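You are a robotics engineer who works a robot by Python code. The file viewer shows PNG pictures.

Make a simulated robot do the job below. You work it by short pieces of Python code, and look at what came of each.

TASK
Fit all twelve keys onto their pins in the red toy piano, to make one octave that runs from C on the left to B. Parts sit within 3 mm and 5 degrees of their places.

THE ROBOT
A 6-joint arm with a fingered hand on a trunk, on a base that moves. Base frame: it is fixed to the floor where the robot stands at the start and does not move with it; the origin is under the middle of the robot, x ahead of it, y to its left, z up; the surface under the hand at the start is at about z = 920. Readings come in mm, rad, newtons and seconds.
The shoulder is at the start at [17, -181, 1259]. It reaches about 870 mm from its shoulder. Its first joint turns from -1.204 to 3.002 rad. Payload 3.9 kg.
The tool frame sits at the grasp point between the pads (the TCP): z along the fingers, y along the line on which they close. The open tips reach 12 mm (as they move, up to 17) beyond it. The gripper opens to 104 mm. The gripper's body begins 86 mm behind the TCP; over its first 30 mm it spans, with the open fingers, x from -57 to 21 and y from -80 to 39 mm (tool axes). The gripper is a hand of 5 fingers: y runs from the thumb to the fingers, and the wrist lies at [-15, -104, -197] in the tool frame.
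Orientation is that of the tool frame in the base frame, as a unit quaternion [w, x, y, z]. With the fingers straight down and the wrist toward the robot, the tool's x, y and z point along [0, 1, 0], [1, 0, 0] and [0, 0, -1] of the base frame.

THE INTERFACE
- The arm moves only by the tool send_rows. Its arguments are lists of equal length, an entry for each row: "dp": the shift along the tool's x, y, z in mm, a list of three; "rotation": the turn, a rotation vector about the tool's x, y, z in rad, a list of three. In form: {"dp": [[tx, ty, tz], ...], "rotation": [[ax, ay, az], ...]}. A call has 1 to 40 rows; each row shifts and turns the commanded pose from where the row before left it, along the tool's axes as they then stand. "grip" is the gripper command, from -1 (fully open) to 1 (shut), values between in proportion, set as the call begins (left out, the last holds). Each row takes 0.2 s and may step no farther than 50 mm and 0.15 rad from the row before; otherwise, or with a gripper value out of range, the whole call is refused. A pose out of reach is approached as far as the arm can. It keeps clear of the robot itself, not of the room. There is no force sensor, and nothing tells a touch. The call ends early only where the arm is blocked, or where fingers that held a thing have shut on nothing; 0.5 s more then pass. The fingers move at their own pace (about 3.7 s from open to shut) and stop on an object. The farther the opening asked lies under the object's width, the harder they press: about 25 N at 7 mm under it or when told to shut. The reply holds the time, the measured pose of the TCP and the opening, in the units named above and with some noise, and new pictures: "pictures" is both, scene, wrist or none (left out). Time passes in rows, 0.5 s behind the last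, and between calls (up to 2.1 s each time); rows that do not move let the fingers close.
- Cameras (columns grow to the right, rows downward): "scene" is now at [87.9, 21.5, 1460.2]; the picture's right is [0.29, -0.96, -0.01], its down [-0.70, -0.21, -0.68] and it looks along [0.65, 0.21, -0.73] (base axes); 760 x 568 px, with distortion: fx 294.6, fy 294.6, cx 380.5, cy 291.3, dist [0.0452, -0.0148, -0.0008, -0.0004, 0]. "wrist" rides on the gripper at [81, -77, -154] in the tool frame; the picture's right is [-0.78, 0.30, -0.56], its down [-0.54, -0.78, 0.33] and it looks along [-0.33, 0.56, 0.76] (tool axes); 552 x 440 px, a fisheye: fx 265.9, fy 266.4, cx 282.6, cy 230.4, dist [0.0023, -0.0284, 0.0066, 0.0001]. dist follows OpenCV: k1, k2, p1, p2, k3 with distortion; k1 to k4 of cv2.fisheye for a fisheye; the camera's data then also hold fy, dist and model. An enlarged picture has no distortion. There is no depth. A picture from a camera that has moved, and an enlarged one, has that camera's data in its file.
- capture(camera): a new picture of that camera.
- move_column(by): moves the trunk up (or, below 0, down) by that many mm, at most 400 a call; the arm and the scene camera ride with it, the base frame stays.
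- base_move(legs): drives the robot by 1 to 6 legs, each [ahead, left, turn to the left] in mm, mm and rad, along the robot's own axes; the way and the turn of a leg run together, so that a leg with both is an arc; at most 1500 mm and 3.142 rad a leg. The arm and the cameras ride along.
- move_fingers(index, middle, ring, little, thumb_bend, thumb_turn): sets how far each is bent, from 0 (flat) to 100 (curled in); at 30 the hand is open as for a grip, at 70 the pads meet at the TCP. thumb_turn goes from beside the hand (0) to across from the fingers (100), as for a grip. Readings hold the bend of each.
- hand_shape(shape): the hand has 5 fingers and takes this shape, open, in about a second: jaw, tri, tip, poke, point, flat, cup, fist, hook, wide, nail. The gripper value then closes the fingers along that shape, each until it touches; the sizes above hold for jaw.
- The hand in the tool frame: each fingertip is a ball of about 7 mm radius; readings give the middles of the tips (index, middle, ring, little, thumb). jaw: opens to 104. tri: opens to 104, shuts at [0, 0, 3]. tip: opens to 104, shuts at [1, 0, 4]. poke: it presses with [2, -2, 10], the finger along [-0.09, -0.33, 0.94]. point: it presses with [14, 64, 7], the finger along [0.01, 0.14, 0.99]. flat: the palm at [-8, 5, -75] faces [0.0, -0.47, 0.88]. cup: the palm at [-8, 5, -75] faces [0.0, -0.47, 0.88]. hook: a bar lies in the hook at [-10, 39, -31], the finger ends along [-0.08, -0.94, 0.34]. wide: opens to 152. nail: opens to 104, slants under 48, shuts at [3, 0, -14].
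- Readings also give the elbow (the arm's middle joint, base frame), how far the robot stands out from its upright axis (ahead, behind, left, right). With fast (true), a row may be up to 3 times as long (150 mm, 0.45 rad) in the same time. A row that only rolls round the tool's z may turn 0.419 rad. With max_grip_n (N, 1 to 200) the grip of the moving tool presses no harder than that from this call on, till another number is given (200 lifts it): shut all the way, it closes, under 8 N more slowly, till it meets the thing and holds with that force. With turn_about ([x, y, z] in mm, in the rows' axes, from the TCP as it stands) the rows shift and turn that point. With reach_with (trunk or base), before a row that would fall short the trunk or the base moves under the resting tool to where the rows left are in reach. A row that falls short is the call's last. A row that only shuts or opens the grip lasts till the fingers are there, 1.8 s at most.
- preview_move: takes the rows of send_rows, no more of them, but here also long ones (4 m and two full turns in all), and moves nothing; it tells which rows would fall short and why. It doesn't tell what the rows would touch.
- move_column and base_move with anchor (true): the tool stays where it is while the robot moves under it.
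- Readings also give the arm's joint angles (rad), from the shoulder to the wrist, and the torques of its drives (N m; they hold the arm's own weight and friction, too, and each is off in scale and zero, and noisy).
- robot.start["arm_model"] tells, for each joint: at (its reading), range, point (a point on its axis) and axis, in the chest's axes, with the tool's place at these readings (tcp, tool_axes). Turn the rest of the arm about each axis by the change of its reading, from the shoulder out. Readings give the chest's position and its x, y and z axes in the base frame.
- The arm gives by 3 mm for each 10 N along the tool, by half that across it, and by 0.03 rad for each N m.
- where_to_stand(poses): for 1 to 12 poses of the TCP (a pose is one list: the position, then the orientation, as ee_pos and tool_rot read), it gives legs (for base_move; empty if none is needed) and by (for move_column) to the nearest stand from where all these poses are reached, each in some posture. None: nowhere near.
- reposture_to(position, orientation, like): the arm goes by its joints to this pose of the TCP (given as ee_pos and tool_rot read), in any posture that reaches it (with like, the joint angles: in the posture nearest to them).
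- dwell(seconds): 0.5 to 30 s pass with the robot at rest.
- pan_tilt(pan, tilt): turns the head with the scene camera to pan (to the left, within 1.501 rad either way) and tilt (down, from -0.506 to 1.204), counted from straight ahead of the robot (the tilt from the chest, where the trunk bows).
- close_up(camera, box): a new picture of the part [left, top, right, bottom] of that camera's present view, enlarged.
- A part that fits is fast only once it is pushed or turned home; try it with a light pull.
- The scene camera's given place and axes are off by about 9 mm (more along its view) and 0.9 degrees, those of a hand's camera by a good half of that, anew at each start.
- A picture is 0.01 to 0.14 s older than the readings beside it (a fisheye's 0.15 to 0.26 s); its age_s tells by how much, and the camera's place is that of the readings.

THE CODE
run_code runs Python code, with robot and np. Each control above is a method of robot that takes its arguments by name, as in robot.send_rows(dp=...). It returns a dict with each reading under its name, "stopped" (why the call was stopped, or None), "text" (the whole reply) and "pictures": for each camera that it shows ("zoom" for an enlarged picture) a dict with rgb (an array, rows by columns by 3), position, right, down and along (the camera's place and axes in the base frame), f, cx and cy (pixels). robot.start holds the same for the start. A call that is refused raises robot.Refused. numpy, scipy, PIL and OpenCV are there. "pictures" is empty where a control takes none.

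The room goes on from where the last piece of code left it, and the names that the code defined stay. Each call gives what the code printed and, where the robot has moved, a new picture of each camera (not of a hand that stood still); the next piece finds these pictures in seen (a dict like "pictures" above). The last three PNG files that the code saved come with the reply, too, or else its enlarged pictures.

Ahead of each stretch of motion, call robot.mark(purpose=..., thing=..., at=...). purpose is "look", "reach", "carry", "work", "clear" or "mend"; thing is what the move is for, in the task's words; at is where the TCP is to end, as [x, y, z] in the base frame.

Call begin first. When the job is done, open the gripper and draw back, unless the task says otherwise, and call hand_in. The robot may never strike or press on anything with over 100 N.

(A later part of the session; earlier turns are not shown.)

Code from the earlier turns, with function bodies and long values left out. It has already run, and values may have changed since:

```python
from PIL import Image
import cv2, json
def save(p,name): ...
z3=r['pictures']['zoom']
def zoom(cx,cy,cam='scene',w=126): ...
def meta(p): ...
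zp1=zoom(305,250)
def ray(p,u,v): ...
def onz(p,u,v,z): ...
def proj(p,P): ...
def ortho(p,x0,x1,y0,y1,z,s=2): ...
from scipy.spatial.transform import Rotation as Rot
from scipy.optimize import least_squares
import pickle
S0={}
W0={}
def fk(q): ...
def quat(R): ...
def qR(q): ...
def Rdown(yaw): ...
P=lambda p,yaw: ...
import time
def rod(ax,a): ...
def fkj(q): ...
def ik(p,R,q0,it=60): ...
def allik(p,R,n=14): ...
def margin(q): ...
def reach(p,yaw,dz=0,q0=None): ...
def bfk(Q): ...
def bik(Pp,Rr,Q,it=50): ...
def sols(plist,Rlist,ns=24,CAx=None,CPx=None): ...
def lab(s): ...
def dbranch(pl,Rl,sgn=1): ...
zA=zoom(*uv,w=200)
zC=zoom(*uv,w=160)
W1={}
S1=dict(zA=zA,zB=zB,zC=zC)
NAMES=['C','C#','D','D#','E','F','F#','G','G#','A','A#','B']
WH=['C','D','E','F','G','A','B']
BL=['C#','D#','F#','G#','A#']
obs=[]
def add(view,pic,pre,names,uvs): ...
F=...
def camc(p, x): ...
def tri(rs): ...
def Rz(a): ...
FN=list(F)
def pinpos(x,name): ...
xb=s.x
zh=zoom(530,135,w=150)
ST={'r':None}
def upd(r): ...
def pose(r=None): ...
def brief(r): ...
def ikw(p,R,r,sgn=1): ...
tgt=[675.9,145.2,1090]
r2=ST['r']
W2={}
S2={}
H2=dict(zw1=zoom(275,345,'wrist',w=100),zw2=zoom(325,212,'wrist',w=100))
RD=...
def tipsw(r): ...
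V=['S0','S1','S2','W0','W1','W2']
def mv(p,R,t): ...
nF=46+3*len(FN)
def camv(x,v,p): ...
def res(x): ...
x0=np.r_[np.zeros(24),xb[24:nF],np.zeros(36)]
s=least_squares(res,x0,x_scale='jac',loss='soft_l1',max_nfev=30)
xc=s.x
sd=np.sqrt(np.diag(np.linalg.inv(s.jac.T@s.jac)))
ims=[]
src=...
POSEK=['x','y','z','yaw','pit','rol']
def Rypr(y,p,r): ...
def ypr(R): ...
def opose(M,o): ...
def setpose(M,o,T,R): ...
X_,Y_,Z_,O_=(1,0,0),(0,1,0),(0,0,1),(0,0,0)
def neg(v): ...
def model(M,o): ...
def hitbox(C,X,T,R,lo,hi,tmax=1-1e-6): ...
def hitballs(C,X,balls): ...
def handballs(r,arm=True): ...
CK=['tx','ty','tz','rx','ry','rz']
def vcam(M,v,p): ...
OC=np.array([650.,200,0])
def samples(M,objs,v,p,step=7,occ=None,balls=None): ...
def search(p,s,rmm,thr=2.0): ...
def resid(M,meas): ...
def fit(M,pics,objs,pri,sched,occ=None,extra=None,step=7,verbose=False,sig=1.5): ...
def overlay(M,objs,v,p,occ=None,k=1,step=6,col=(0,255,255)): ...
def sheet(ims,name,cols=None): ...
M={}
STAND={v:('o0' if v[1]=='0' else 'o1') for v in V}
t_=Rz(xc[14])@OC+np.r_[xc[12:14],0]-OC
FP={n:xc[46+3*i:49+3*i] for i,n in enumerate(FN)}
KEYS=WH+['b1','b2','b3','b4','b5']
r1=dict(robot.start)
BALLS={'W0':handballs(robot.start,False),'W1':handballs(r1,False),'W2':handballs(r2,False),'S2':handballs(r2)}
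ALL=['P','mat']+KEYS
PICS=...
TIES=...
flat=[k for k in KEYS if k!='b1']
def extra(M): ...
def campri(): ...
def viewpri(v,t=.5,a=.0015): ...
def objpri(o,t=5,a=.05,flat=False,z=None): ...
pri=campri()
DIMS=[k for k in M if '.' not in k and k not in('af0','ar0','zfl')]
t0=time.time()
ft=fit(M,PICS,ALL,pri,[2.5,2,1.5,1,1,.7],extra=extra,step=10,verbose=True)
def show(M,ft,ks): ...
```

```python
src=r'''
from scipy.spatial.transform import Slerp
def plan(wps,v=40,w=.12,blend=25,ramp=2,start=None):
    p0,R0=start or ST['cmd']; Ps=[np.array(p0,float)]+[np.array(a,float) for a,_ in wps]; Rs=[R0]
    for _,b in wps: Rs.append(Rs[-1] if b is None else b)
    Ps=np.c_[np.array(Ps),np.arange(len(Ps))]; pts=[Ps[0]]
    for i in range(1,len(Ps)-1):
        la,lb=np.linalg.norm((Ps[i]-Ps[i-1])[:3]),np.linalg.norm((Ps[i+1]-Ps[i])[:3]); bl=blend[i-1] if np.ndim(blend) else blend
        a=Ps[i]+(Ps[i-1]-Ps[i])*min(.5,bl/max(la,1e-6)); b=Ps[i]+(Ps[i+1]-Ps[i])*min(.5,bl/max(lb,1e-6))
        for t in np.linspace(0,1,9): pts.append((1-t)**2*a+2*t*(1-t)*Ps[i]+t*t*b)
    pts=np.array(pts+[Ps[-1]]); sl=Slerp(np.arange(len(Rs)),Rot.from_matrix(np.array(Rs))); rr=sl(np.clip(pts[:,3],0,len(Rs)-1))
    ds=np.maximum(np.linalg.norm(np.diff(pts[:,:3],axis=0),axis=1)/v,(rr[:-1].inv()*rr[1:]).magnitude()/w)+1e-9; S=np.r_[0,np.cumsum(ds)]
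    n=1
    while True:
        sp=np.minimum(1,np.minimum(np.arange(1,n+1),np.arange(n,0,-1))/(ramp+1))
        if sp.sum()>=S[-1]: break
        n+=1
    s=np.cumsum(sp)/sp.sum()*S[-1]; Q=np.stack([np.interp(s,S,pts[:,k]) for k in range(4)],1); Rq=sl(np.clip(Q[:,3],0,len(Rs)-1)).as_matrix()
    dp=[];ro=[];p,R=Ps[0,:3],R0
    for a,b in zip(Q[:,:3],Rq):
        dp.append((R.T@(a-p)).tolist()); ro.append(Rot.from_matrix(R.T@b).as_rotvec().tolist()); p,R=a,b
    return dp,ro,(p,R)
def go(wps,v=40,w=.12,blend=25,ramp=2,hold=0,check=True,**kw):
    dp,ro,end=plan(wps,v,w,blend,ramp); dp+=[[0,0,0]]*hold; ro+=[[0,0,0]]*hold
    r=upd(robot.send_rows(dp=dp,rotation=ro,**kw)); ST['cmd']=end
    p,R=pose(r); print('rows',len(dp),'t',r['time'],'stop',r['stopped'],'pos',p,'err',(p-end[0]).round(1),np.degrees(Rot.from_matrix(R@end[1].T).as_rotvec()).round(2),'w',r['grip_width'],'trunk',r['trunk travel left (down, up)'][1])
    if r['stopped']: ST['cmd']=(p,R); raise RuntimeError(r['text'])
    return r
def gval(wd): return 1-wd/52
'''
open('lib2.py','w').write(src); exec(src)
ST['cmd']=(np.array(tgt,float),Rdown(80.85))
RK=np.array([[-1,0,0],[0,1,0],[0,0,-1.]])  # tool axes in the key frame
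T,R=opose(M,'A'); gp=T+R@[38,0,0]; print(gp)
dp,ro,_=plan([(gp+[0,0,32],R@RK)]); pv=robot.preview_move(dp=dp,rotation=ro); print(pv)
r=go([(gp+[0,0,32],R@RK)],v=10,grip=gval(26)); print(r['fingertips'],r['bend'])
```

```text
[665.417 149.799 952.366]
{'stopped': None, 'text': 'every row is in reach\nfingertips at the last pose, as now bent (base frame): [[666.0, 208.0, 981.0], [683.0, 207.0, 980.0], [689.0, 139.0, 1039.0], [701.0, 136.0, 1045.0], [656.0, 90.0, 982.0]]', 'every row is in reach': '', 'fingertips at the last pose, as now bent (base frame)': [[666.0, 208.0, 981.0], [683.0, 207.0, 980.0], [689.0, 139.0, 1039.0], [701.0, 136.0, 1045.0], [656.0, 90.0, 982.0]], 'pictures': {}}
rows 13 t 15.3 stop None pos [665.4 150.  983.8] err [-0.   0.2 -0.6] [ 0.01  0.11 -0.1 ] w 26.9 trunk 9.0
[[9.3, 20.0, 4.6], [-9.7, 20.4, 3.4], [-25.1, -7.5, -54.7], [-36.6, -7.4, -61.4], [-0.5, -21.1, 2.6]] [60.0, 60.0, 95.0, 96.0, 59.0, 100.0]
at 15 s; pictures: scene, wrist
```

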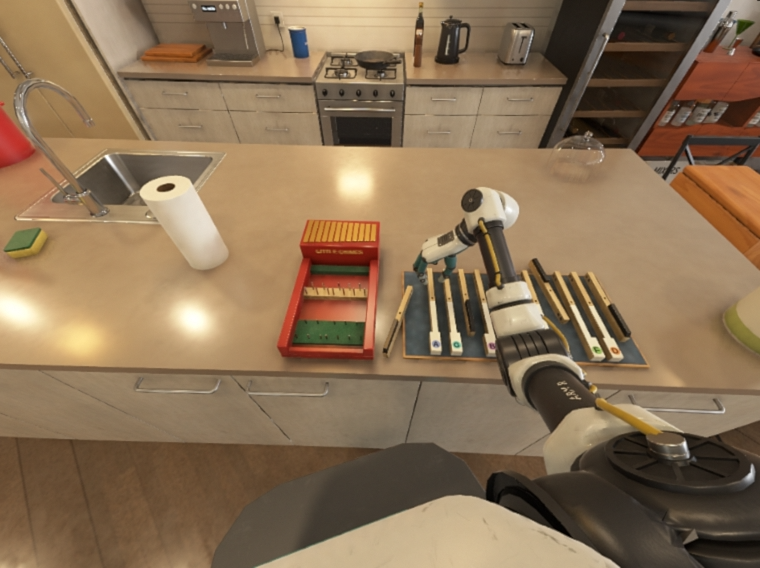

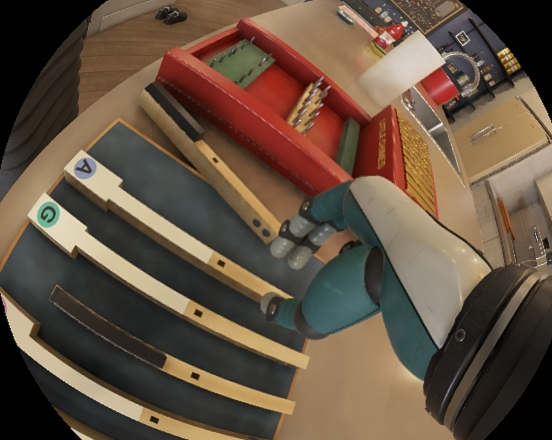

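```python
src=r'''
def boxfor(p,pts,mn,mg=6,ar=1.):
    uv=proj(p,pts); lo,hi=uv.min(0)-mg,uv.max(0)+mg; c=(lo+hi)/2; w=max(mn,hi[0]-lo[0],(hi[1]-lo[1])*ar); h=w/ar
    Hh,Ww=p['rgb'].shape[:2]; c=np.clip(c,[w/2,h/2],[Ww-w/2,Hh-h/2]); return [c[0]-w/2,c[1]-h/2,c[0]+w/2,c[1]+h/2]
WB=[[150,170,330,350],[45,100,205,260],[170,40,370,240]]
def look(spts,wb=None):
    ST['n']+=1; n=ST['n']; sv,wv='S%d'%n,'W%d'%n; STAND[sv]=STAND[wv]=ST['stand']; r=ST['r']
    BALLS[sv]=handballs(r); BALLS[wv]=handballs(r,False)
    sc=robot.capture(camera='scene')['pictures']['scene']; pics=[]
    for pts in spts: pics.append((sv,robot.close_up(camera='scene',box=boxfor(sc,w2b(np.array(pts,float)),126,ar=760/568))['pictures']['zoom']))
    for b in (WB if wb is None else wb): pics.append((wv,robot.close_up(camera='wrist',box=b)['pictures']['zoom']))
    L=dict(sv=sv,wv=wv,pics=pics,r=r,cmd=ST['cmd']); LOOKS[n]=L; return L
def odo():
    s=ST['stand']; return Rypr(M.get(s+'.yaw',0),0,0),np.array([M.get(s+'.x',0),M.get(s+'.y',0),0])
def b2w(p): Ro,t=odo(); return (p-OC)@Ro.T+OC+t
def w2b(p): Ro,t=odo(); return (p-OC-t)@Ro+OC
def keypts(o,M_=None):
    T,R=opose(M_ or M,o); return np.array([[x,y,z] for x in ((-115,91) if o[0]=='b' else (-151,107)) for y in (-15,15) for z in (-20,5)])@R.T+T
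def drawtips(im,M,v,p,r,k=1):
    q=vcam(M,v,p)
    for t in b2w(tipsw(r))[[0,1,4]]:
        d=t-q['position']; d/=np.linalg.norm(d); e1=np.cross(d,[0,0,1]); e1/=np.linalg.norm(e1); e2=np.cross(d,e1); a=np.linspace(0,6.283,30)[:,None]
        for uv in proj(q,t+7*(np.cos(a)*e1+np.sin(a)*e2)): cv2.circle(im,tuple(np.round(uv*k).astype(int)),1,(255,255,0),-1)
    return im
'''
open('lib3.py','w').write(src); exec(src)
ST['n']=2; ST['stand']='o1'; LOOKS={}
M['tw']=0.0
s1=open('lib1.py').read().replace("((-Lt2,-wt-.15,-1),(-Lt,wt+.15,Hb))","((-Lt2,-wt,-1),(-Lt,wt,Hb))").replace("e((-Lt2,-wt,Hb),(-Lt2,wt,Hb),X_,w=.3)","e((-Lt2,-wt,Hb),(-Lt2,wt,Hb),w=.3)")
open('lib1.py','w').write(s1); exec(s1)
L=look([keypts('A')])
PICS+=L['pics']; V+=[L['sv'],L['wv']]
for v in V: pri.update(viewpri(v))
pri.pop('tw'); pri['S.f']=(0,.0005); pri['W.f']=(0,.0005); M['Lt2']=108
ft=fit(M,PICS,ALL,pri,[2,1.5,1,.7],extra=extra,step=10,verbose=True)
show(M,ft,list(campri())); show(M,ft,DIMS)
for v in V[-3:]: show(M,ft,viewpri(v))
for o in ['P','A','b1']: show(M,ft,objpri(o))
sheet([drawtips(overlay(M,ALL,v,p,step=12),M,v,p,L['r']) for v,p in L['pics'][:3]],'a.png')
```

```text
2 26991 med |r| 0.14 inl 0.94 extra 1.8
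1.5 26241 med |r| 0.13 inl 0.94 extra 1.6
1 27074 med |r| 0.13 inl 0.96 extra 1.6
0.7 27197 med |r| 0.13 inl 0.96 extra 1.6
S.tx=1.15(1.00)  W.tx=-1.60(0.44)  S.ty=-2.74(0.62)  W.ty=2.97(0.44)  S.tz=-12.99(0.81)  W.tz=-3.23(0.56)  S.rx=-0.48(0.05)  W.rx=0.17(0.08)  S.ry=-0.43(0.09)  W.ry=0.21(0.06)  S.rz=-0.72(0.10)  W.rz=-0.02(0.10)  S.f=-0.01(0.05)  W.f=0.02(0.04)
bC=75.23(0.16)  bC#=61.21(0.22)  bD=46.73(0.19)  bD#=32.67(0.19)  bE=18.29(0.18)  bF=5.16(0.17)  bF#=-8.07(0.18)  bG=-21.61(0.16)  bG#=-34.88(0.17)  bA=-48.35(0.16)  bA#=-61.67(0.17)  bB=-75.22(0.14)  abk=15.93(0.12)  afk=-85.42(0.16)  afw=-126.19(0.19)  zbt=28.40(1.00)  zft=8.50(1.00)  zf=-7.87(0.17)  rp=1.96(0.03)  bi=83.99(0.12)  bi2=83.93(0.17)  bo=106.08(0.12)  rr=2.13(0.26)  zc=19.99(0.24)  zbox=65.37(0.40)  ab0=-5.78(0.13)  ab1=21.81(0.13)  af1=-75.59(0.12)  ar1=105.31(0.23)  zr=0.07(0.23)  ac0=-165.54(0.23)  ac1=113.85(0.31)  ac2=225.62(0.53)  z0=-30.94(0.30)  as0=-165.59(0.37)  zs=3.10(0.65)  bloom=0.14(0.04)  matL=268.51(0.30)  matW=536.79(0.52)  w=12.38(0.04)  wk=12.41(0.04)  H=19.75(0.07)  hx=3.11(0.03)  hy=2.31(0.03)  Lb=107.28(0.16)  Lbk=91.42(0.13)  tw=0.00(0.00)  Lf=151.08(0.16)  Ls=102.47(0.12)  Lw=10.34(0.07)  Wh=22.48(0.05)  ycC=-5.08(0.07)  ycD=-0.07(0.08)  ycE=5.06(0.07)  ycF=-5.10(0.07)  ycG=-1.74(0.06)  ycA=1.74(0.06)  ycB=5.08(0.07)  Lfk=115.25(0.22)  Lt=26.00(0.11)  Hb=11.58(0.11)  wt=8.88(0.12)  wb=11.40(0.09)  Lt2=108.55(0.42)  Lt3=114.99(0.20)
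W2.tx=-0.19(0.33)  W2.ty=1.10(0.33)  W2.tz=0.82(0.30)  W2.rx=0.02(0.05)  W2.ry=0.01(0.05)  W2.rz=0.06(0.05)
S3.tx=0.02(0.43)  S3.ty=0.06(0.44)  S3.tz=0.06(0.35)  S3.rx=-0.01(0.05)  S3.ry=-0.01(0.05)  S3.rz=0.00(0.05)
W3.tx=1.05(0.34)  W3.ty=-1.81(0.35)  W3.tz=-2.00(0.33)  W3.rx=0.16(0.05)  W3.ry=0.01(0.06)  W3.rz=-0.01(0.05)
P.x=664.41(0.67)  P.y=403.52(0.45)  P.z=957.11(0.58)  P.yaw=-8.89(0.12)  P.pit=0.00(0.02)  P.rol=0.00(0.02)
A.x=628.35(0.39)  A.y=155.79(0.33)  A.z=951.30(0.57)  A.yaw=-8.85(0.12)  A.pit=-0.00(0.02)  A.rol=0.00(0.02)
b1.x=592.44(0.44)  b1.y=246.66(0.34)  b1.z=949.71(0.57)  b1.yaw=-26.40(0.12)  b1.pit=-2.69(0.08)  b1.rol=-8.88(0.22)
at 15 s; pictures: a.png
```

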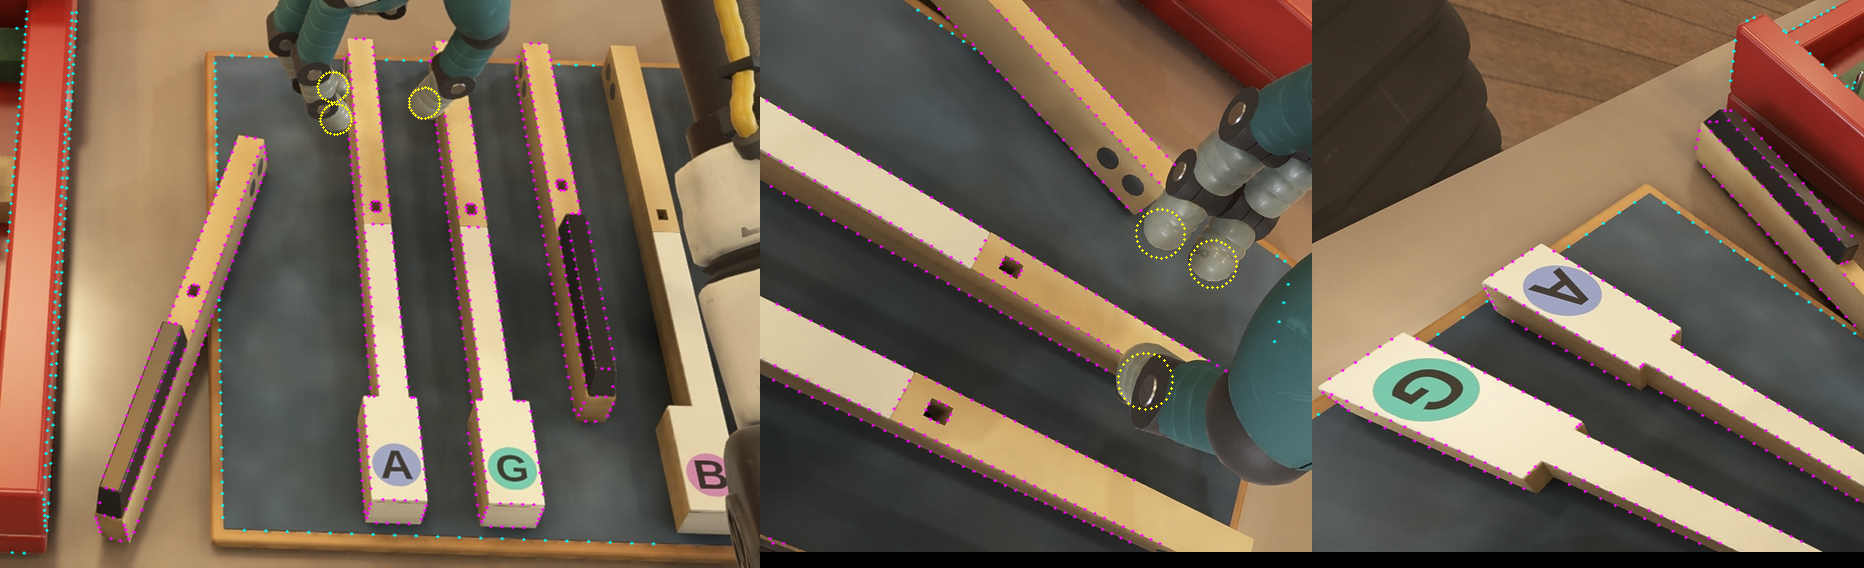

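```python
print([(v,p['position'],p['age_s']) for v,p in L['pics']])
p_,R_=pose(); print(p_+R_@[81,-77,-154], R_.T@(L['pics'][1][1]['position']-p_), pose(r2)[1].T@(W2['a']['position']-pose(r2)[0]))
r=upd(robot.dwell(seconds=0.5)); brief(r); print(r['fingertips'])
L4=look([keypts('A')]); print([(v,p['position'],p['age_s']) for v,p in L4['pics']])
for LL in (L,L4):
    pr={**viewpri(LL['sv'],3,.01),**viewpri(LL['wv'],3,.01)}
    f=fit(M,LL['pics'],ALL,pr,[3,2,1,.7]); show(M,f,pr)
    print(vcam(M,LL['wv'],LL['pics'][1][1])['position'])
```

```text
[('S3', array([ 179.4,  345.1, 1541.7]), 0.034), ('W3', array([ 574.2,   87.3, 1138.1]), 0.255), ('W3', array([ 574.2,   87.3, 1138.1]), 0.255), ('W3', array([ 574.2,   87.3, 1138.1]), 0.255)]
[ 573.718   86.51  1137.973] [  80.647  -76.144 -154.128] [  81.03   -76.094 -154.324]
t 15.8 stop None pos [665.2 149.9 983.9] yaw 81.28 z [-0.004  0.    -1.   ] w 26.9 q [ 0.6   0.43  0.    1.4   1.02 -1.78 -1.12] trunk [-448.0, 9.0]
[[9.3, 20.0, 4.6], [-9.7, 20.4, 3.4], [-25.1, -7.5, -54.7], [-36.6, -7.4, -61.4], [-0.5, -21.1, 2.6]]
[('S4', array([ 179.3,  345. , 1541.7]), 0.043), ('W4', array([ 574. ,   87.3, 1138.2]), 0.23), ('W4', array([ 574. ,   87.3, 1138.2]), 0.23), ('W4', array([ 574. ,   87.3, 1138.2]), 0.23)]
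S3.tx=0.16(0.87)  S3.ty=0.28(0.99)  S3.tz=0.04(0.37)  S3.rx=0.00(0.08)  S3.ry=-0.02(0.06)  S3.rz=0.01(0.05)  W3.tx=1.05(0.18)  W3.ty=-2.04(0.16)  W3.tz=-2.17(0.11)  W3.rx=0.11(0.03)  W3.ry=0.03(0.04)  W3.rz=-0.04(0.03)
[ 571.897   83.733 1141.605]
S4.tx=0.15(0.87)  S4.ty=0.22(0.98)  S4.tz=0.05(0.37)  S4.rx=0.01(0.07)  S4.ry=-0.02(0.06)  S4.rz=0.01(0.05)  W4.tx=0.30(0.17)  W4.ty=-1.24(0.16)  W4.tz=-0.54(0.10)  W4.rx=0.08(0.03)  W4.ry=0.02(0.04)  W4.rz=-0.00(0.03)
[ 572.09    83.735 1139.786]
at 16 s; pictures: scene, wrist, 072_zoom.png, 073_zoom.png, 074_zoom.png
```

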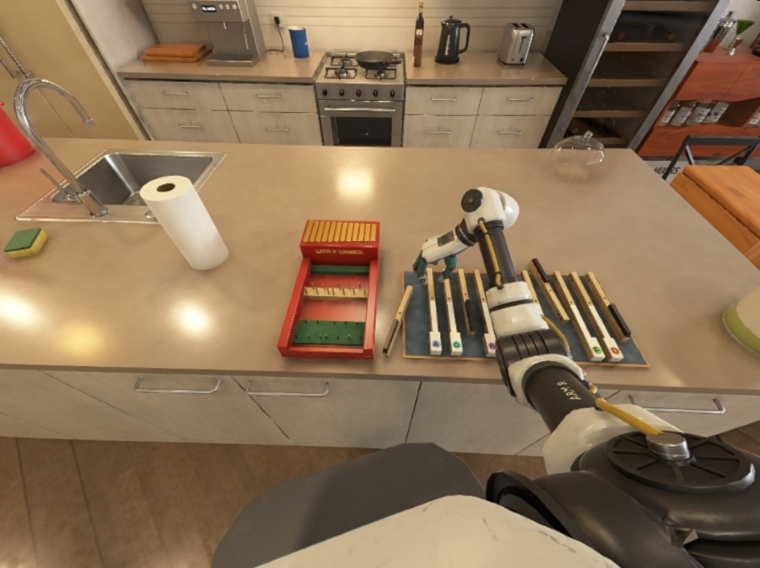

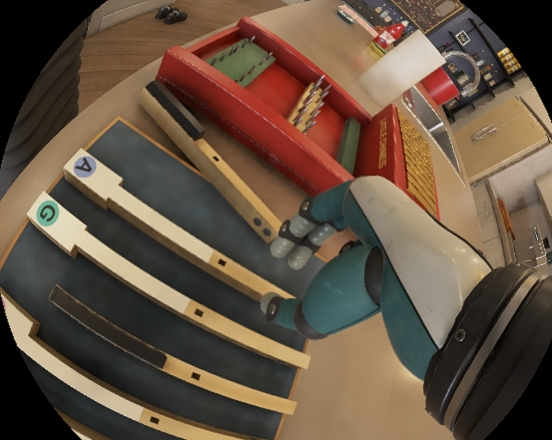

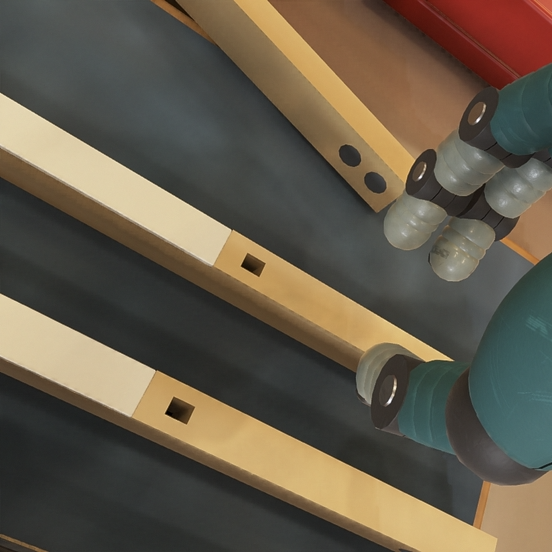

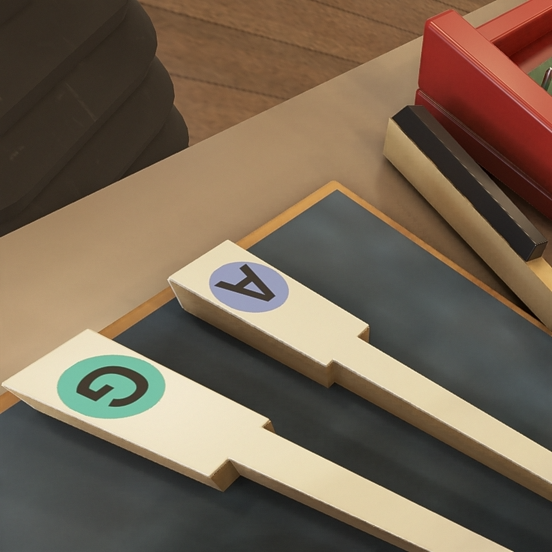

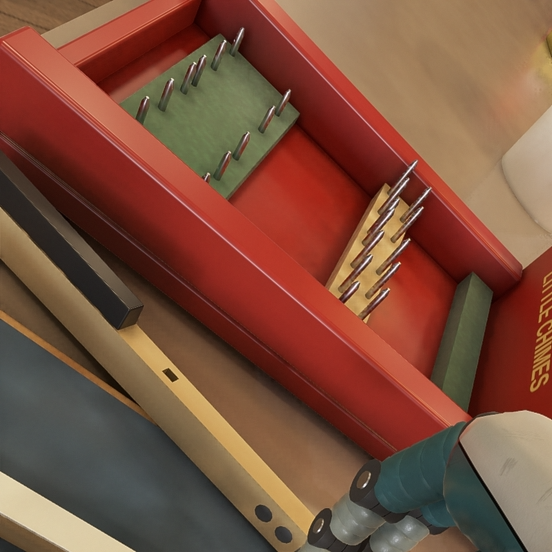

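```python
PICS=[x for x in PICS if x[0] not in('S3','W3')]+L4['pics']; V=[v for v in V if v not in('S3','W3')]+['S4','W4']
for v in ('S3','W3'):
    for k in viewpri(v): pri.pop(k)
for v in V: pri.update(viewpri(v))
pri.update(viewpri('W2',2,.004))
ft=fit(M,PICS,ALL,pri,[1.5,1,.7],extra=extra,step=10)
show(M,ft,list(campri())); 
for v in V: show(M,ft,viewpri(v))
for o in ['P','A']: show(M,ft,objpri(o))
print(M['bC'],M['H'],M['Lf'],M['Lb'])
pickle.dump(M,open('M0.pkl','wb')); M0=dict(M)
T,R=opose(M,'A'); gp=T+R@[38,0.4,-2.5]
robot.mark(purpose='reach',thing='key A',at=gp.tolist())
r=go([(gp,R@RK)],v=12,ramp=1)
r=upd(robot.send_rows(dp=[[0,0,0]],rotation=[[0,0,0]],grip=1,max_grip_n=15)); brief(r); print(r['fingertips'],r['bend'])
L=look([keypts('A')])
pr={**viewpri(L['sv'],1,.002),**viewpri(L['wv'],2,.005),**objpri('A')}
f=fit(M,L['pics'],ALL,pr,[3,2,1,.7]); show(M,f,pr)
sheet([drawtips(overlay(M,['A'],v,p,ALL,step=12),M,v,p,L['r']) for v,p in L['pics'][:2]],'a.png')
```

```text
S.tx=1.28(1.02)  W.tx=-1.69(0.48)  S.ty=-2.71(0.61)  W.ty=2.77(0.47)  S.tz=-12.86(0.82)  W.tz=-2.59(0.61)  S.rx=-0.48(0.05)  W.rx=0.15(0.08)  S.ry=-0.45(0.09)  W.ry=0.19(0.07)  S.rz=-0.74(0.10)  W.rz=-0.05(0.10)  S.f=-0.01(0.05)  W.f=0.02(0.04)
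S0.tx=-0.03(0.46)  S0.ty=-0.37(0.42)  S0.tz=-0.02(0.40)  S0.rx=0.01(0.05)  S0.ry=0.00(0.06)  S0.rz=-0.02(0.06)
S1.tx=-0.04(0.36)  S1.ty=0.26(0.38)  S1.tz=-0.11(0.30)  S1.rx=0.00(0.05)  S1.ry=-0.00(0.05)  S1.rz=0.00(0.05)
S2.tx=0.06(0.38)  S2.ty=0.04(0.42)  S2.tz=0.04(0.31)  S2.rx=-0.01(0.05)  S2.ry=-0.00(0.05)  S2.rz=-0.00(0.05)
W0.tx=-0.29(0.44)  W0.ty=0.42(0.45)  W0.tz=0.30(0.41)  W0.rx=-0.02(0.06)  W0.ry=-0.01(0.06)  W0.rz=-0.07(0.06)
W1.tx=-0.27(0.39)  W1.ty=0.33(0.40)  W1.tz=0.45(0.37)  W1.rx=-0.08(0.06)  W1.ry=0.01(0.06)  W1.rz=0.05(0.05)
W2.tx=0.18(0.44)  W2.ty=1.68(0.44)  W2.tz=0.58(0.38)  W2.rx=0.07(0.06)  W2.ry=-0.01(0.06)  W2.rz=0.09(0.06)
S4.tx=0.02(0.43)  S4.ty=0.04(0.44)  S4.tz=0.05(0.35)  S4.rx=-0.01(0.05)  S4.ry=-0.01(0.05)  S4.rz=0.00(0.05)
W4.tx=0.51(0.40)  W4.ty=-0.79(0.42)  W4.tz=-0.82(0.39)  W4.rx=0.11(0.06)  W4.ry=0.02(0.06)  W4.rz=0.01(0.06)
P.x=664.69(0.68)  P.y=403.69(0.46)  P.z=956.67(0.59)  P.yaw=-8.87(0.12)  P.pit=0.00(0.02)  P.rol=0.00(0.02)
A.x=628.69(0.41)  A.y=155.78(0.34)  A.z=950.89(0.57)  A.yaw=-8.82(0.12)  A.pit=-0.00(0.02)  A.rol=0.00(0.02)
75.29298571912281 19.762552108353223 151.17062473935889 107.32360509457416
rows 4 t 17.3 stop None pos [668.4 151.9 948. ] err [ 2.1  1.5 -0.4] [0.02 0.23 0.1 ] w 26.9 trunk 9.0
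t 19.0 stop None pos [668.5 151.8 948.2] yaw 81.28 z [-0.004  0.    -1.   ] w 8.1 q [ 0.59  0.4   0.    1.31  0.98 -1.72 -1.2 ] trunk [-448.0, 9.0]
[[9.6, 8.3, 4.1], [-8.6, 9.1, 3.9], [-25.5, -6.9, -60.6], [-35.7, -8.1, -67.5], [-0.2, -12.7, 2.0]] [68.0, 69.0, 99.0, 100.0, 65.0, 100.0]
S5.tx=0.10(0.61)  S5.ty=0.10(0.68)  S5.tz=0.06(0.32)  S5.rx=-0.01(0.05)  S5.ry=-0.01(0.05)  S5.rz=0.00(0.04)  W5.tx=-0.02(0.14)  W5.ty=-0.81(0.15)  W5.tz=-1.04(0.10)  W5.rx=0.01(0.04)  W5.ry=0.01(0.04)  W5.rz=-0.02(0.03)  A.x=628.57(0.09)  A.y=155.58(0.06)  A.z=951.08(0.13)  A.yaw=-9.24(0.04)  A.pit=0.02(0.08)  A.rol=-2.24(0.30)
at 19 s; pictures: scene, wrist, a.png
```

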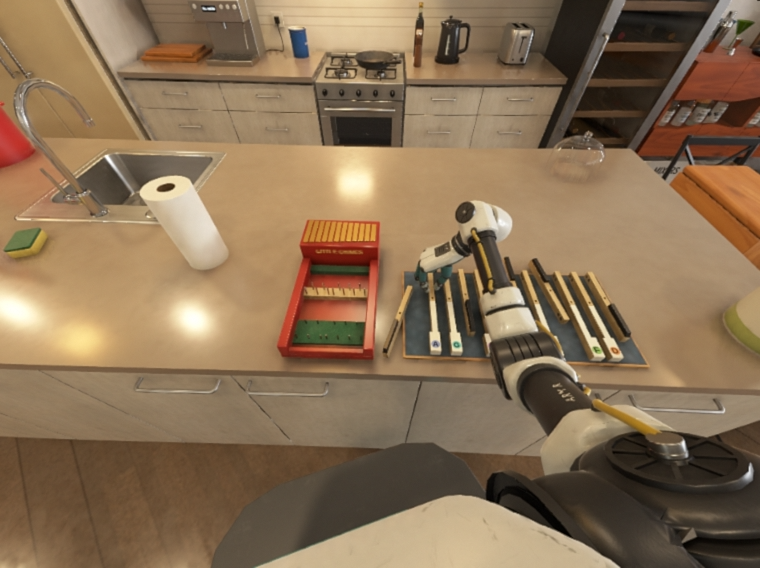

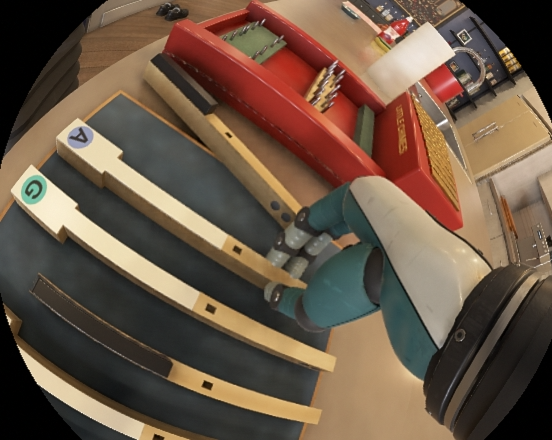

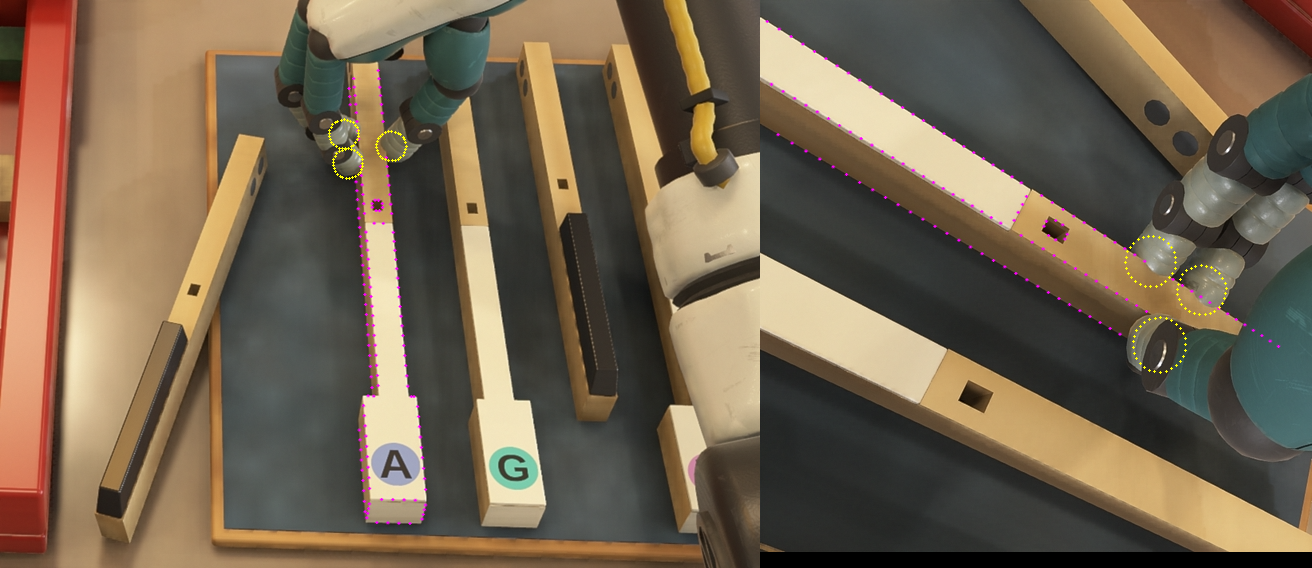

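```python
src=r'''
def slotpose(n,h,tilt=3.,da=0,db=0):
    T,R=opose(M,'P'); Rk=R@Rypr(0,-np.radians(tilt),0); H=M['H']
    a=(M['abk'] if '#' in n else 0)+da
    return T+R@[a,M['b'+n]+db,h+H*.35]+Rk@[0,0,H*.65],Rk
def cmdfor(Tk,Rk):
    t,Rg=ST['G']; Ro,_=odo(); Rt=Ro.T@Rk@Rg.T; return w2b(Tk)-Rt@t,Rt
def setG(o):
    Tk,Rk=opose(M,o); Ro,_=odo(); Tk=w2b(Tk); Rk=Ro.T@Rk
    p,R=ST['cmd']; ST['G']=(R.T@(Tk-p),R.T@Rk); p,R=pose(); ST['Gm']=(R.T@(Tk-p),R.T@Rk)
def predict(o):
    p,R=pose(); t,Rg=ST['Gm']; setpose(M,o,b2w(p+R@t),odo()[0]@R@Rg)
def inhand(L,o):
    v,p=[x for x in L['pics'] if x[0][0]=='W'][0]; q=vcam(M,v,p); Rc=np.stack([q['right'],q['down'],q['along']],1); T,R=opose(M,o)
    Rt=Rc@RCT.T; pt=q['position']-Rt@PCT
    return (R.T@(pt-T)).round(1),np.degrees(ypr(RK@Rt.T@R)).round(2)
def rel(o,n,pr=True):
    Tp,Rp=opose(M,'P'); T,R=opose(M,o); k='#' in n; a0=M['abk'] if k else 0; af=M['afk'] if k else M['afw']; H=M['H']
    f=lambda x,ref:Rp.T@(T+R@x-Tp)-ref
    top=f([0,0,0],[a0,M['b'+n],H]); bot=f([0,0,-H],[a0,M['b'+n],0]); fr=f([af-a0,0,-H],[af,M['b'+n],0]); an=np.degrees(ypr(Rp.T@R))
    if pr: print(o,'->',n,'top',top.round(1),'bottom',bot.round(1),'front',fr.round(1),'ypr',an.round(2))
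    return top,bot,fr,an
def ppts(a0,a1,b0,b1,z0=0,z1=50):
    T,R=opose(M,'P'); return np.array([[a,b,z] for a in (a0,a1) for b in (b0,b1) for z in (z0,z1)])@R.T+T
WBP=[[130,150,330,350],[25,70,225,270],[110,40,330,260]]
def hover(o,n,sched=(3,2,1.2,.8,.6),pic=True,held=True):
    b=np.clip(M['b'+n],-30,30)
    L=look([ppts(-168,35,b-85,b+85,-15,50),ppts(-60,130,-110,110,0,50)],WBP)
    if held: predict(o)
    pr={**viewpri(L['sv'],1.5,.003),**viewpri(L['wv'],2,.005),**objpri(o)}
    for k in PLACED:
        if k!=o: pr.update(objpri(k,.15,.002))
    objs=['P',o]+[k for k in PLACED if k!=o]
    f=fit(M,L['pics'],objs,pr,sched,occ=ALL); L['f']=f
    print({k:v for k,v in f['st'].items() if k[1] in('P',o)},'dW',np.round([M[L['wv']+'.'+k] for k in CK[:3]],1),'dS',np.round([M[L['sv']+'.'+k] for k in CK[:3]],1))
    if held: setG(o); print('in hand',*inhand(L,o))
    rel(o,n)
    if pic: sheet([overlay(M,['P',o],v,p,ALL,step=14) for v,p in [L['pics'][0],L['pics'][2],L['pics'][3]]],'a.png')
    return L
'''
open('lib4.py','w').write(src); exec(src)
PLACED={}
# wrist camera in the tool frame, from the still views
Rs=[];Ps=[]
for rr_,v,p in [(robot.start,'W0',W0['a']),(r2,'W2',W2['a']),(L4['r'],'W4',L4['pics'][1][1]),(L['r'],'W5',L['pics'][1][1])]:
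    q=camc(p,np.array([M['W.'+k] for k in CK])); p_,R_=pose(rr_); Rs.append(R_.T@np.stack([q['right'],q['down'],q['along']],1)); Ps.append(R_.T@(q['position']-p_))
RCT=Rot.from_matrix(np.array(Rs)).mean().as_matrix(); PCT=np.mean(Ps,0); print(np.array(Ps))
print('in hand',*inhand(L,'A')); setG('A')
p0,R0=ST['cmd']; hv=cmdfor(*slotpose('A',35)); pre=cmdfor(*slotpose('A',46,da=-10,db=-15)); mid=cmdfor(*slotpose('A',48,tilt=2,da=-12,db=-90))
robot.mark(purpose='carry',thing='key A',at=cmdfor(*slotpose('A',3))[0].tolist())
r=go([(p0+[0,0,52],R0),mid,pre,hv],v=25,blend=[22,30,10],hold=2); print(r['fingertips'])
L=hover('A','A')
```

```text
[[  82.936  -79.094 -154.976]
 [  81.727  -80.188 -154.427]
 [  81.982  -79.839 -154.065]
 [  81.946  -80.745 -154.86 ]]
in hand [39.6  2.  -1.4] [-0.46 -0.18 -2.23]
rows 15 t 22.2 stop None pos [ 696.5  352.5 1011. ] err [2.1 1.4 0.2] [-0.03  0.1  -0.1 ] w 8.1 trunk 9.0
[[9.6, 8.3, 4.1], [-8.6, 9.1, 3.9], [-24.7, -4.8, -64.8], [-37.4, -4.9, -71.2], [-0.2, -12.7, 2.0]]
{('S6', 'P'): (1169, 0.97), ('S6', 'A'): (406, 0.98), ('W6', 'P'): (824, 0.87), ('W6', 'A'): (464, 0.89)} dW [ 1.2 -0.4 -1.4] dS [ 0.9 -0.1  0.1]
in hand [39.6  2.  -1.2] [-0.78 -1.14 -0.64]
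A -> A top [ 0.5 -0.4 34.5] bottom [ 1.9 -0.  34.5] front [ 2.2  0.9 26. ] ypr [-0.41 -3.88  1.21]
at 22 s; pictures: scene, wrist, a.png
```

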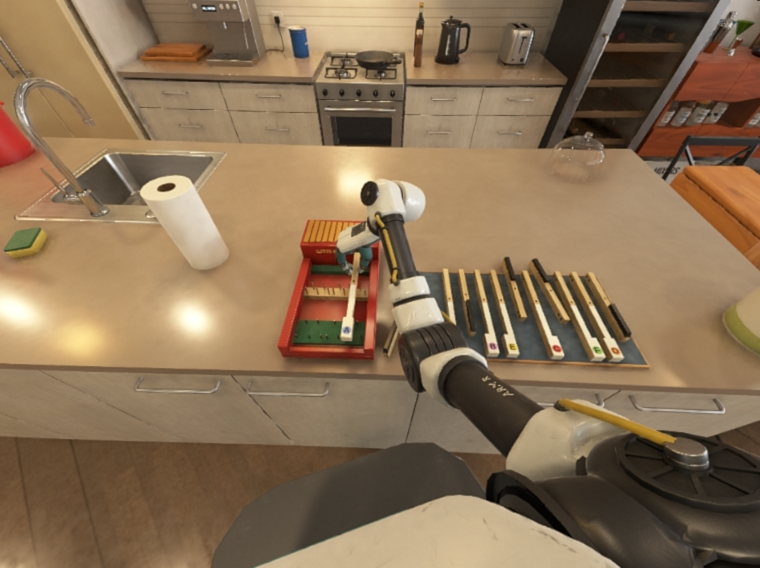

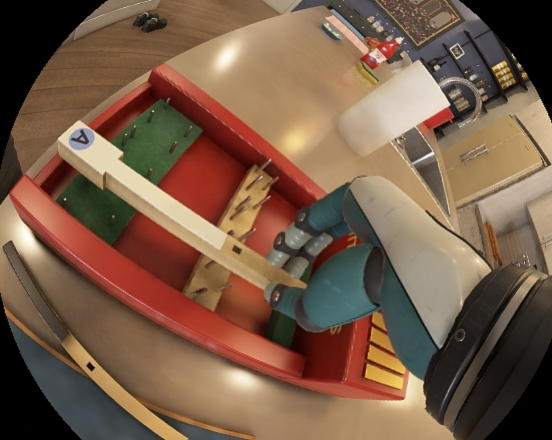

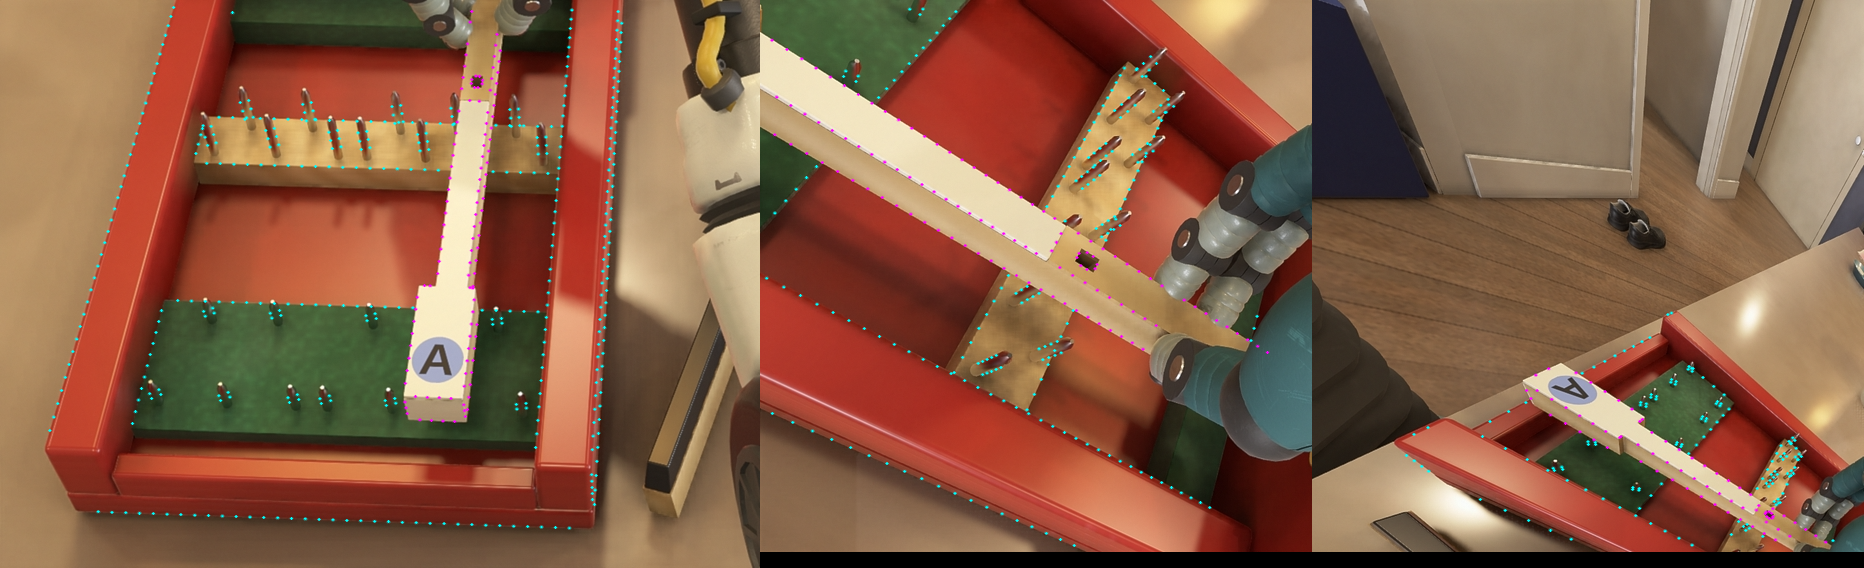

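```python
WBP=[[165,160,315,310],[55,120,165,230],[115,85,245,215],[190,255,330,395]]
r=go([cmdfor(*slotpose('A',32)),cmdfor(*slotpose('A',18))],v=4,w=.01,blend=1,ramp=1,hold=2); print(r['fingertips'])
L=hover('A','A')
```

```text
rows 10 t 24.3 stop None pos [693.5 351.9 995.1] err [0.2 0.  1.4] [ 0.05 -0.09 -0.11] w 6.6 trunk 9.0
[[7.8, 8.6, 5.3], [-8.6, 9.1, 3.9], [-25.6, -4.0, -64.8], [-37.4, -4.9, -71.2], [0.9, -12.0, 2.2]]
{('S7', 'P'): (1143, 0.97), ('S7', 'A'): (177, 0.55), ('W7', 'P'): (797, 0.9), ('W7', 'A'): (474, 0.78)} dW [ 1.8  0.6 -0.2] dS [0.6 0.1 0.2]
in hand [39.2  1.1  0.3] [-2.09  0.15  0.98]
A -> A top [-1.4  0.4 17.6] bottom [-0.7  1.1 17.6] front [-0.6  3.9 13.3] ypr [-1.25 -1.96  2.22]
at 24 s; pictures: scene, wrist, a.png
```

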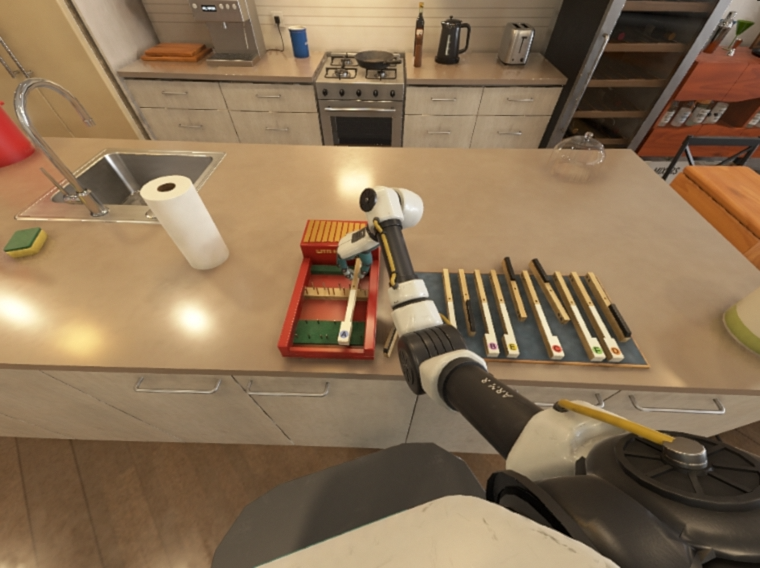

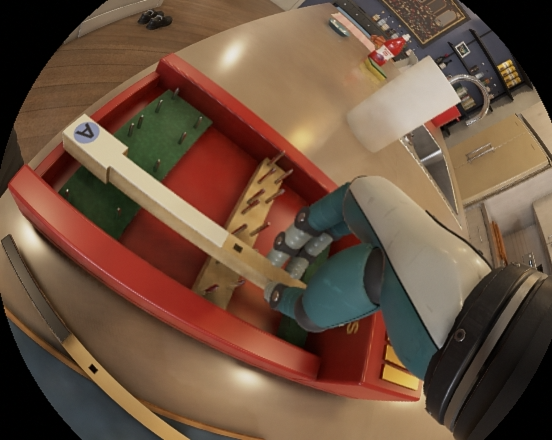

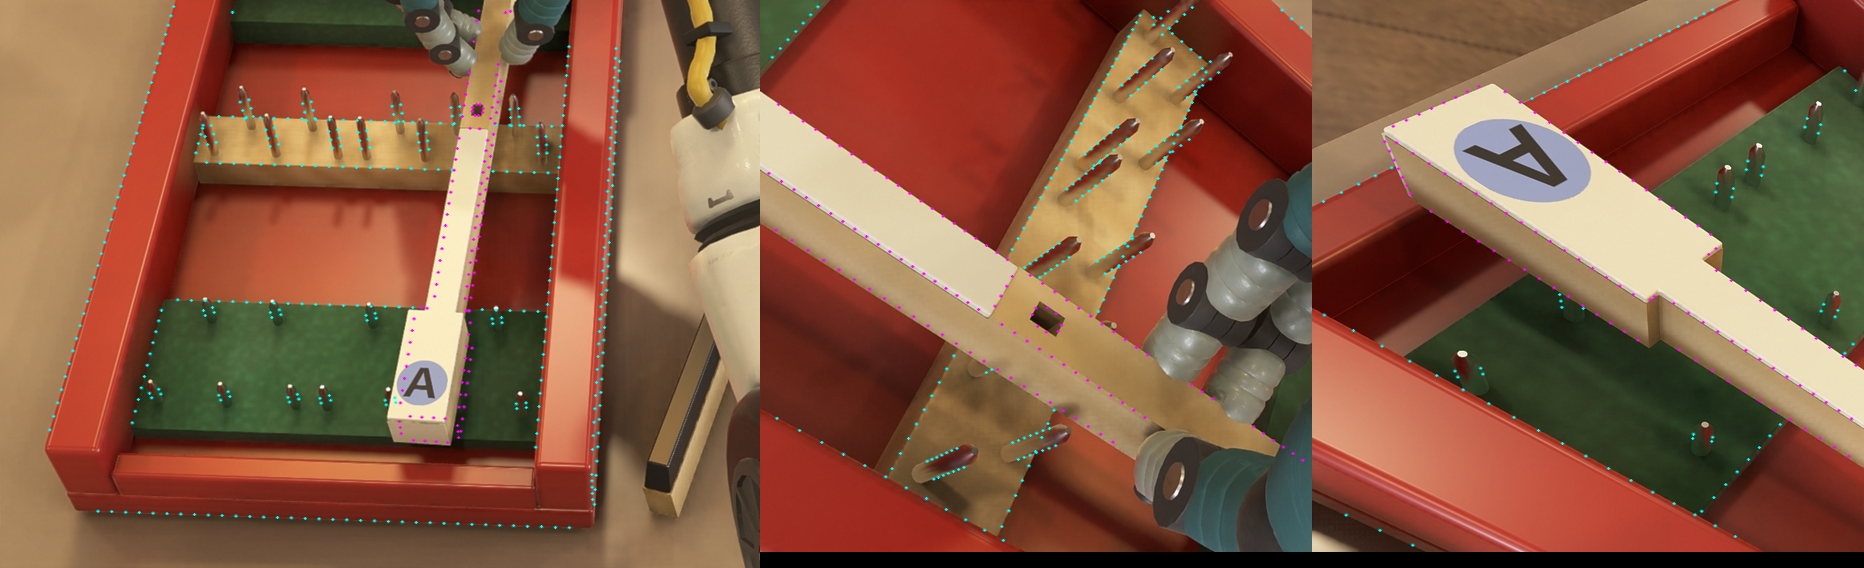

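```python
r=upd(robot.send_rows(dp=[[0,0,0]],rotation=[[0,0,0]])); brief(r); print(r['fingertips'],r['bend'],r['joint torques'], LOOKS[6]['r']['joint torques'],LOOKS[6]['r']['bend'],LOOKS[7]['r']['bend'])
print((pose()[0]-ST['cmd'][0]))
L=hover('A','A',sched=(6,5,3,2,1.2,.8,.6))
```

```text
t 24.6 stop None pos [693.5 351.8 995.1] yaw 81.87 z [ 0.041  0.013 -0.999] w 6.6 q [ 0.73 -0.04  0.    1.3   0.58 -1.71 -1.07] trunk [-448.0, 9.0]
[[7.8, 8.6, 5.3], [-8.6, 9.1, 3.9], [-25.6, -4.0, -64.8], [-37.4, -4.9, -71.2], [0.9, -12.0, 2.2]] [67.0, 69.0, 100.0, 100.0, 65.0, 100.0] [25.4, -0.38, 0.33, 7.9, -0.01, 0.47, -0.16] [26.27, -0.54, 0.43, 7.46, 0.06, 0.79, -0.17] [68.0, 69.0, 100.0, 100.0, 65.0, 100.0] [67.0, 69.0, 100.0, 100.0, 65.0, 100.0]
[ 0.181 -0.088  1.41 ]
{('S8', 'P'): (1149, 0.97), ('S8', 'A'): (387, 0.75), ('W8', 'P'): (800, 0.9), ('W8', 'A'): (503, 0.73)} dW [ 1.4  0.7 -0.2] dS [0.9 0.3 0.2]
in hand [39.2  2.3 -1.1] [-4.11 -0.88 -1.06]
A -> A top [-1.7  0.3 18. ] bottom [-0.7  0.3 18. ] front [-0.3  7.6 11.6] ypr [-3.3  -2.91  0.22]
at 25 s; pictures: scene, wrist, a.png
```

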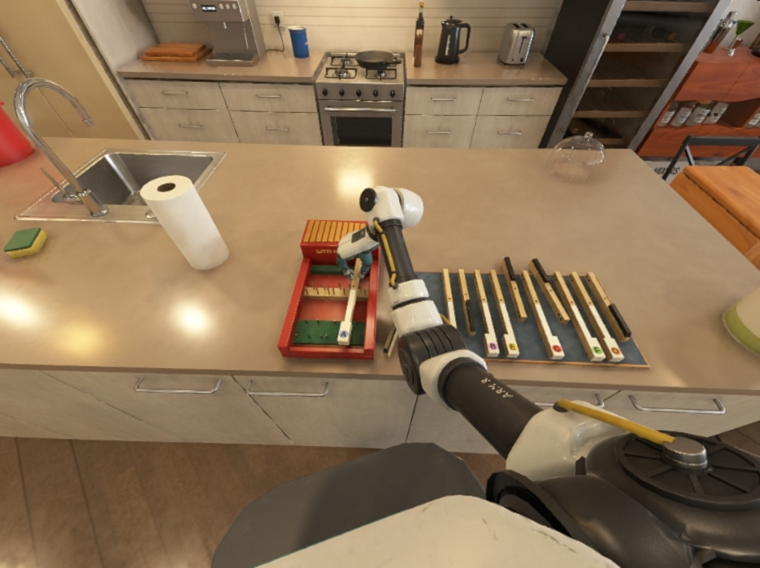

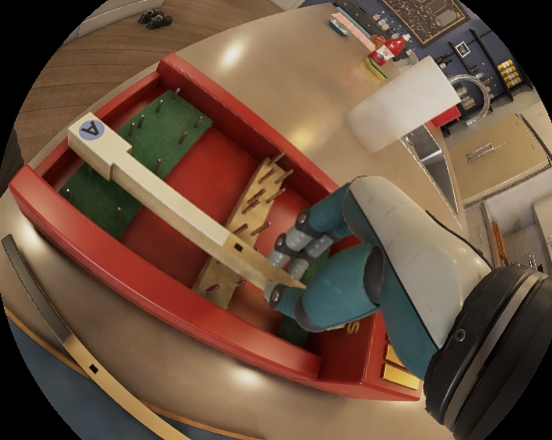

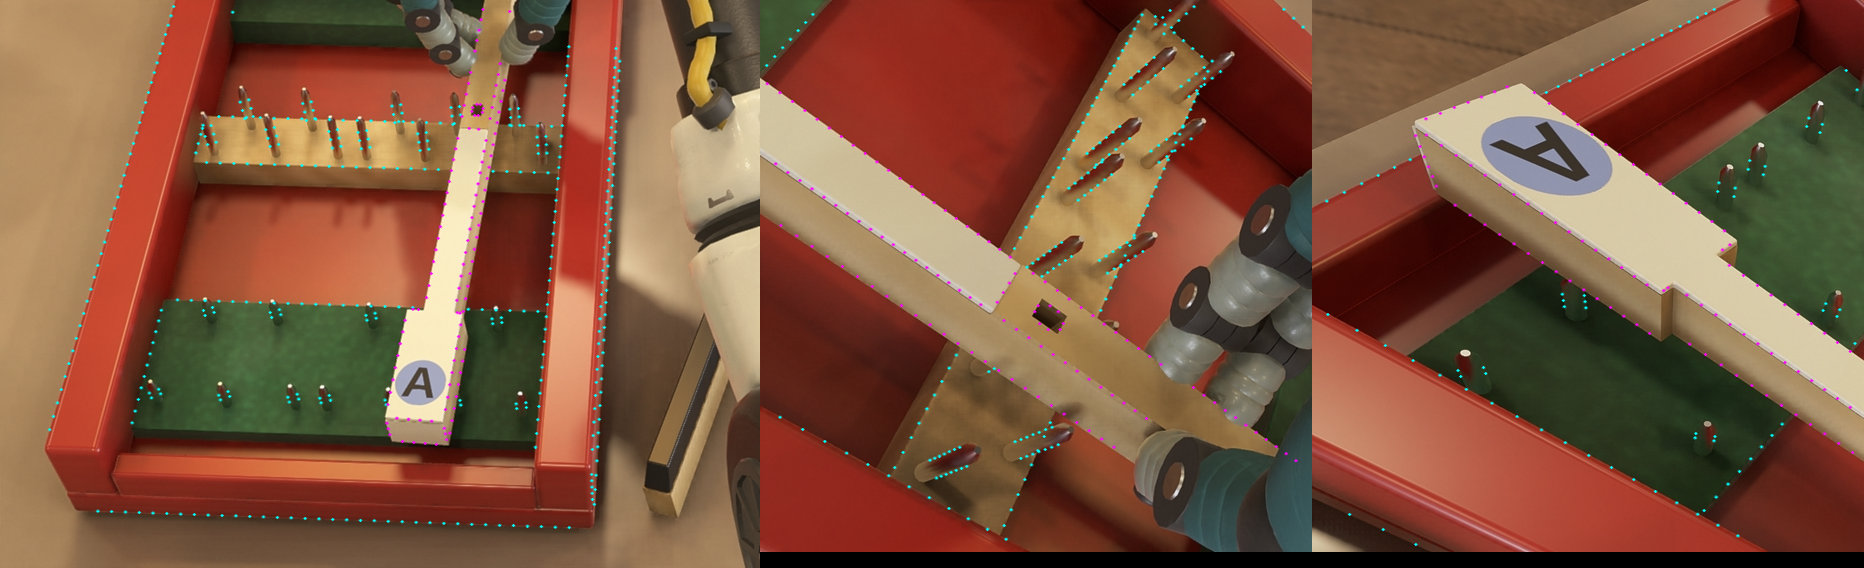

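```python
r=go([cmdfor(*slotpose('A',18,tilt=3.5))],v=2,w=.02,ramp=1,hold=3); print(r['fingertips'])
L=hover('A','A',sched=(6,5,3,2,1.2,.8,.6))
```

```text
rows 7 t 26.3 stop None pos [696.  354.8 994.7] err [1.6 1.2 0.6] [ 0.04 -0.01 -0.08] w 6.6 trunk 9.0
[[10.6, 9.0, 4.6], [-8.6, 8.3, 4.1], [-25.6, -4.0, -64.8], [-37.4, -4.9, -71.2], [0.9, -12.0, 2.2]]
{('S9', 'P'): (1113, 0.96), ('S9', 'A'): (410, 0.76), ('W9', 'P'): (808, 0.88), ('W9', 'A'): (502, 0.74)} dW [ 3.2 -0.5 -0.2] dS [ 1.5 -0.1  0.1]
in hand [39.8  2.6 -1.4] [-2.98 -1.17 -0.6 ]
A -> A top [ 0.   0.  17.3] bottom [ 1.3  0.2 17.4] front [ 1.5 -2.3  9.4] ypr [ 1.12 -3.61  0.38]
at 26 s; pictures: scene, wrist, a.png
```

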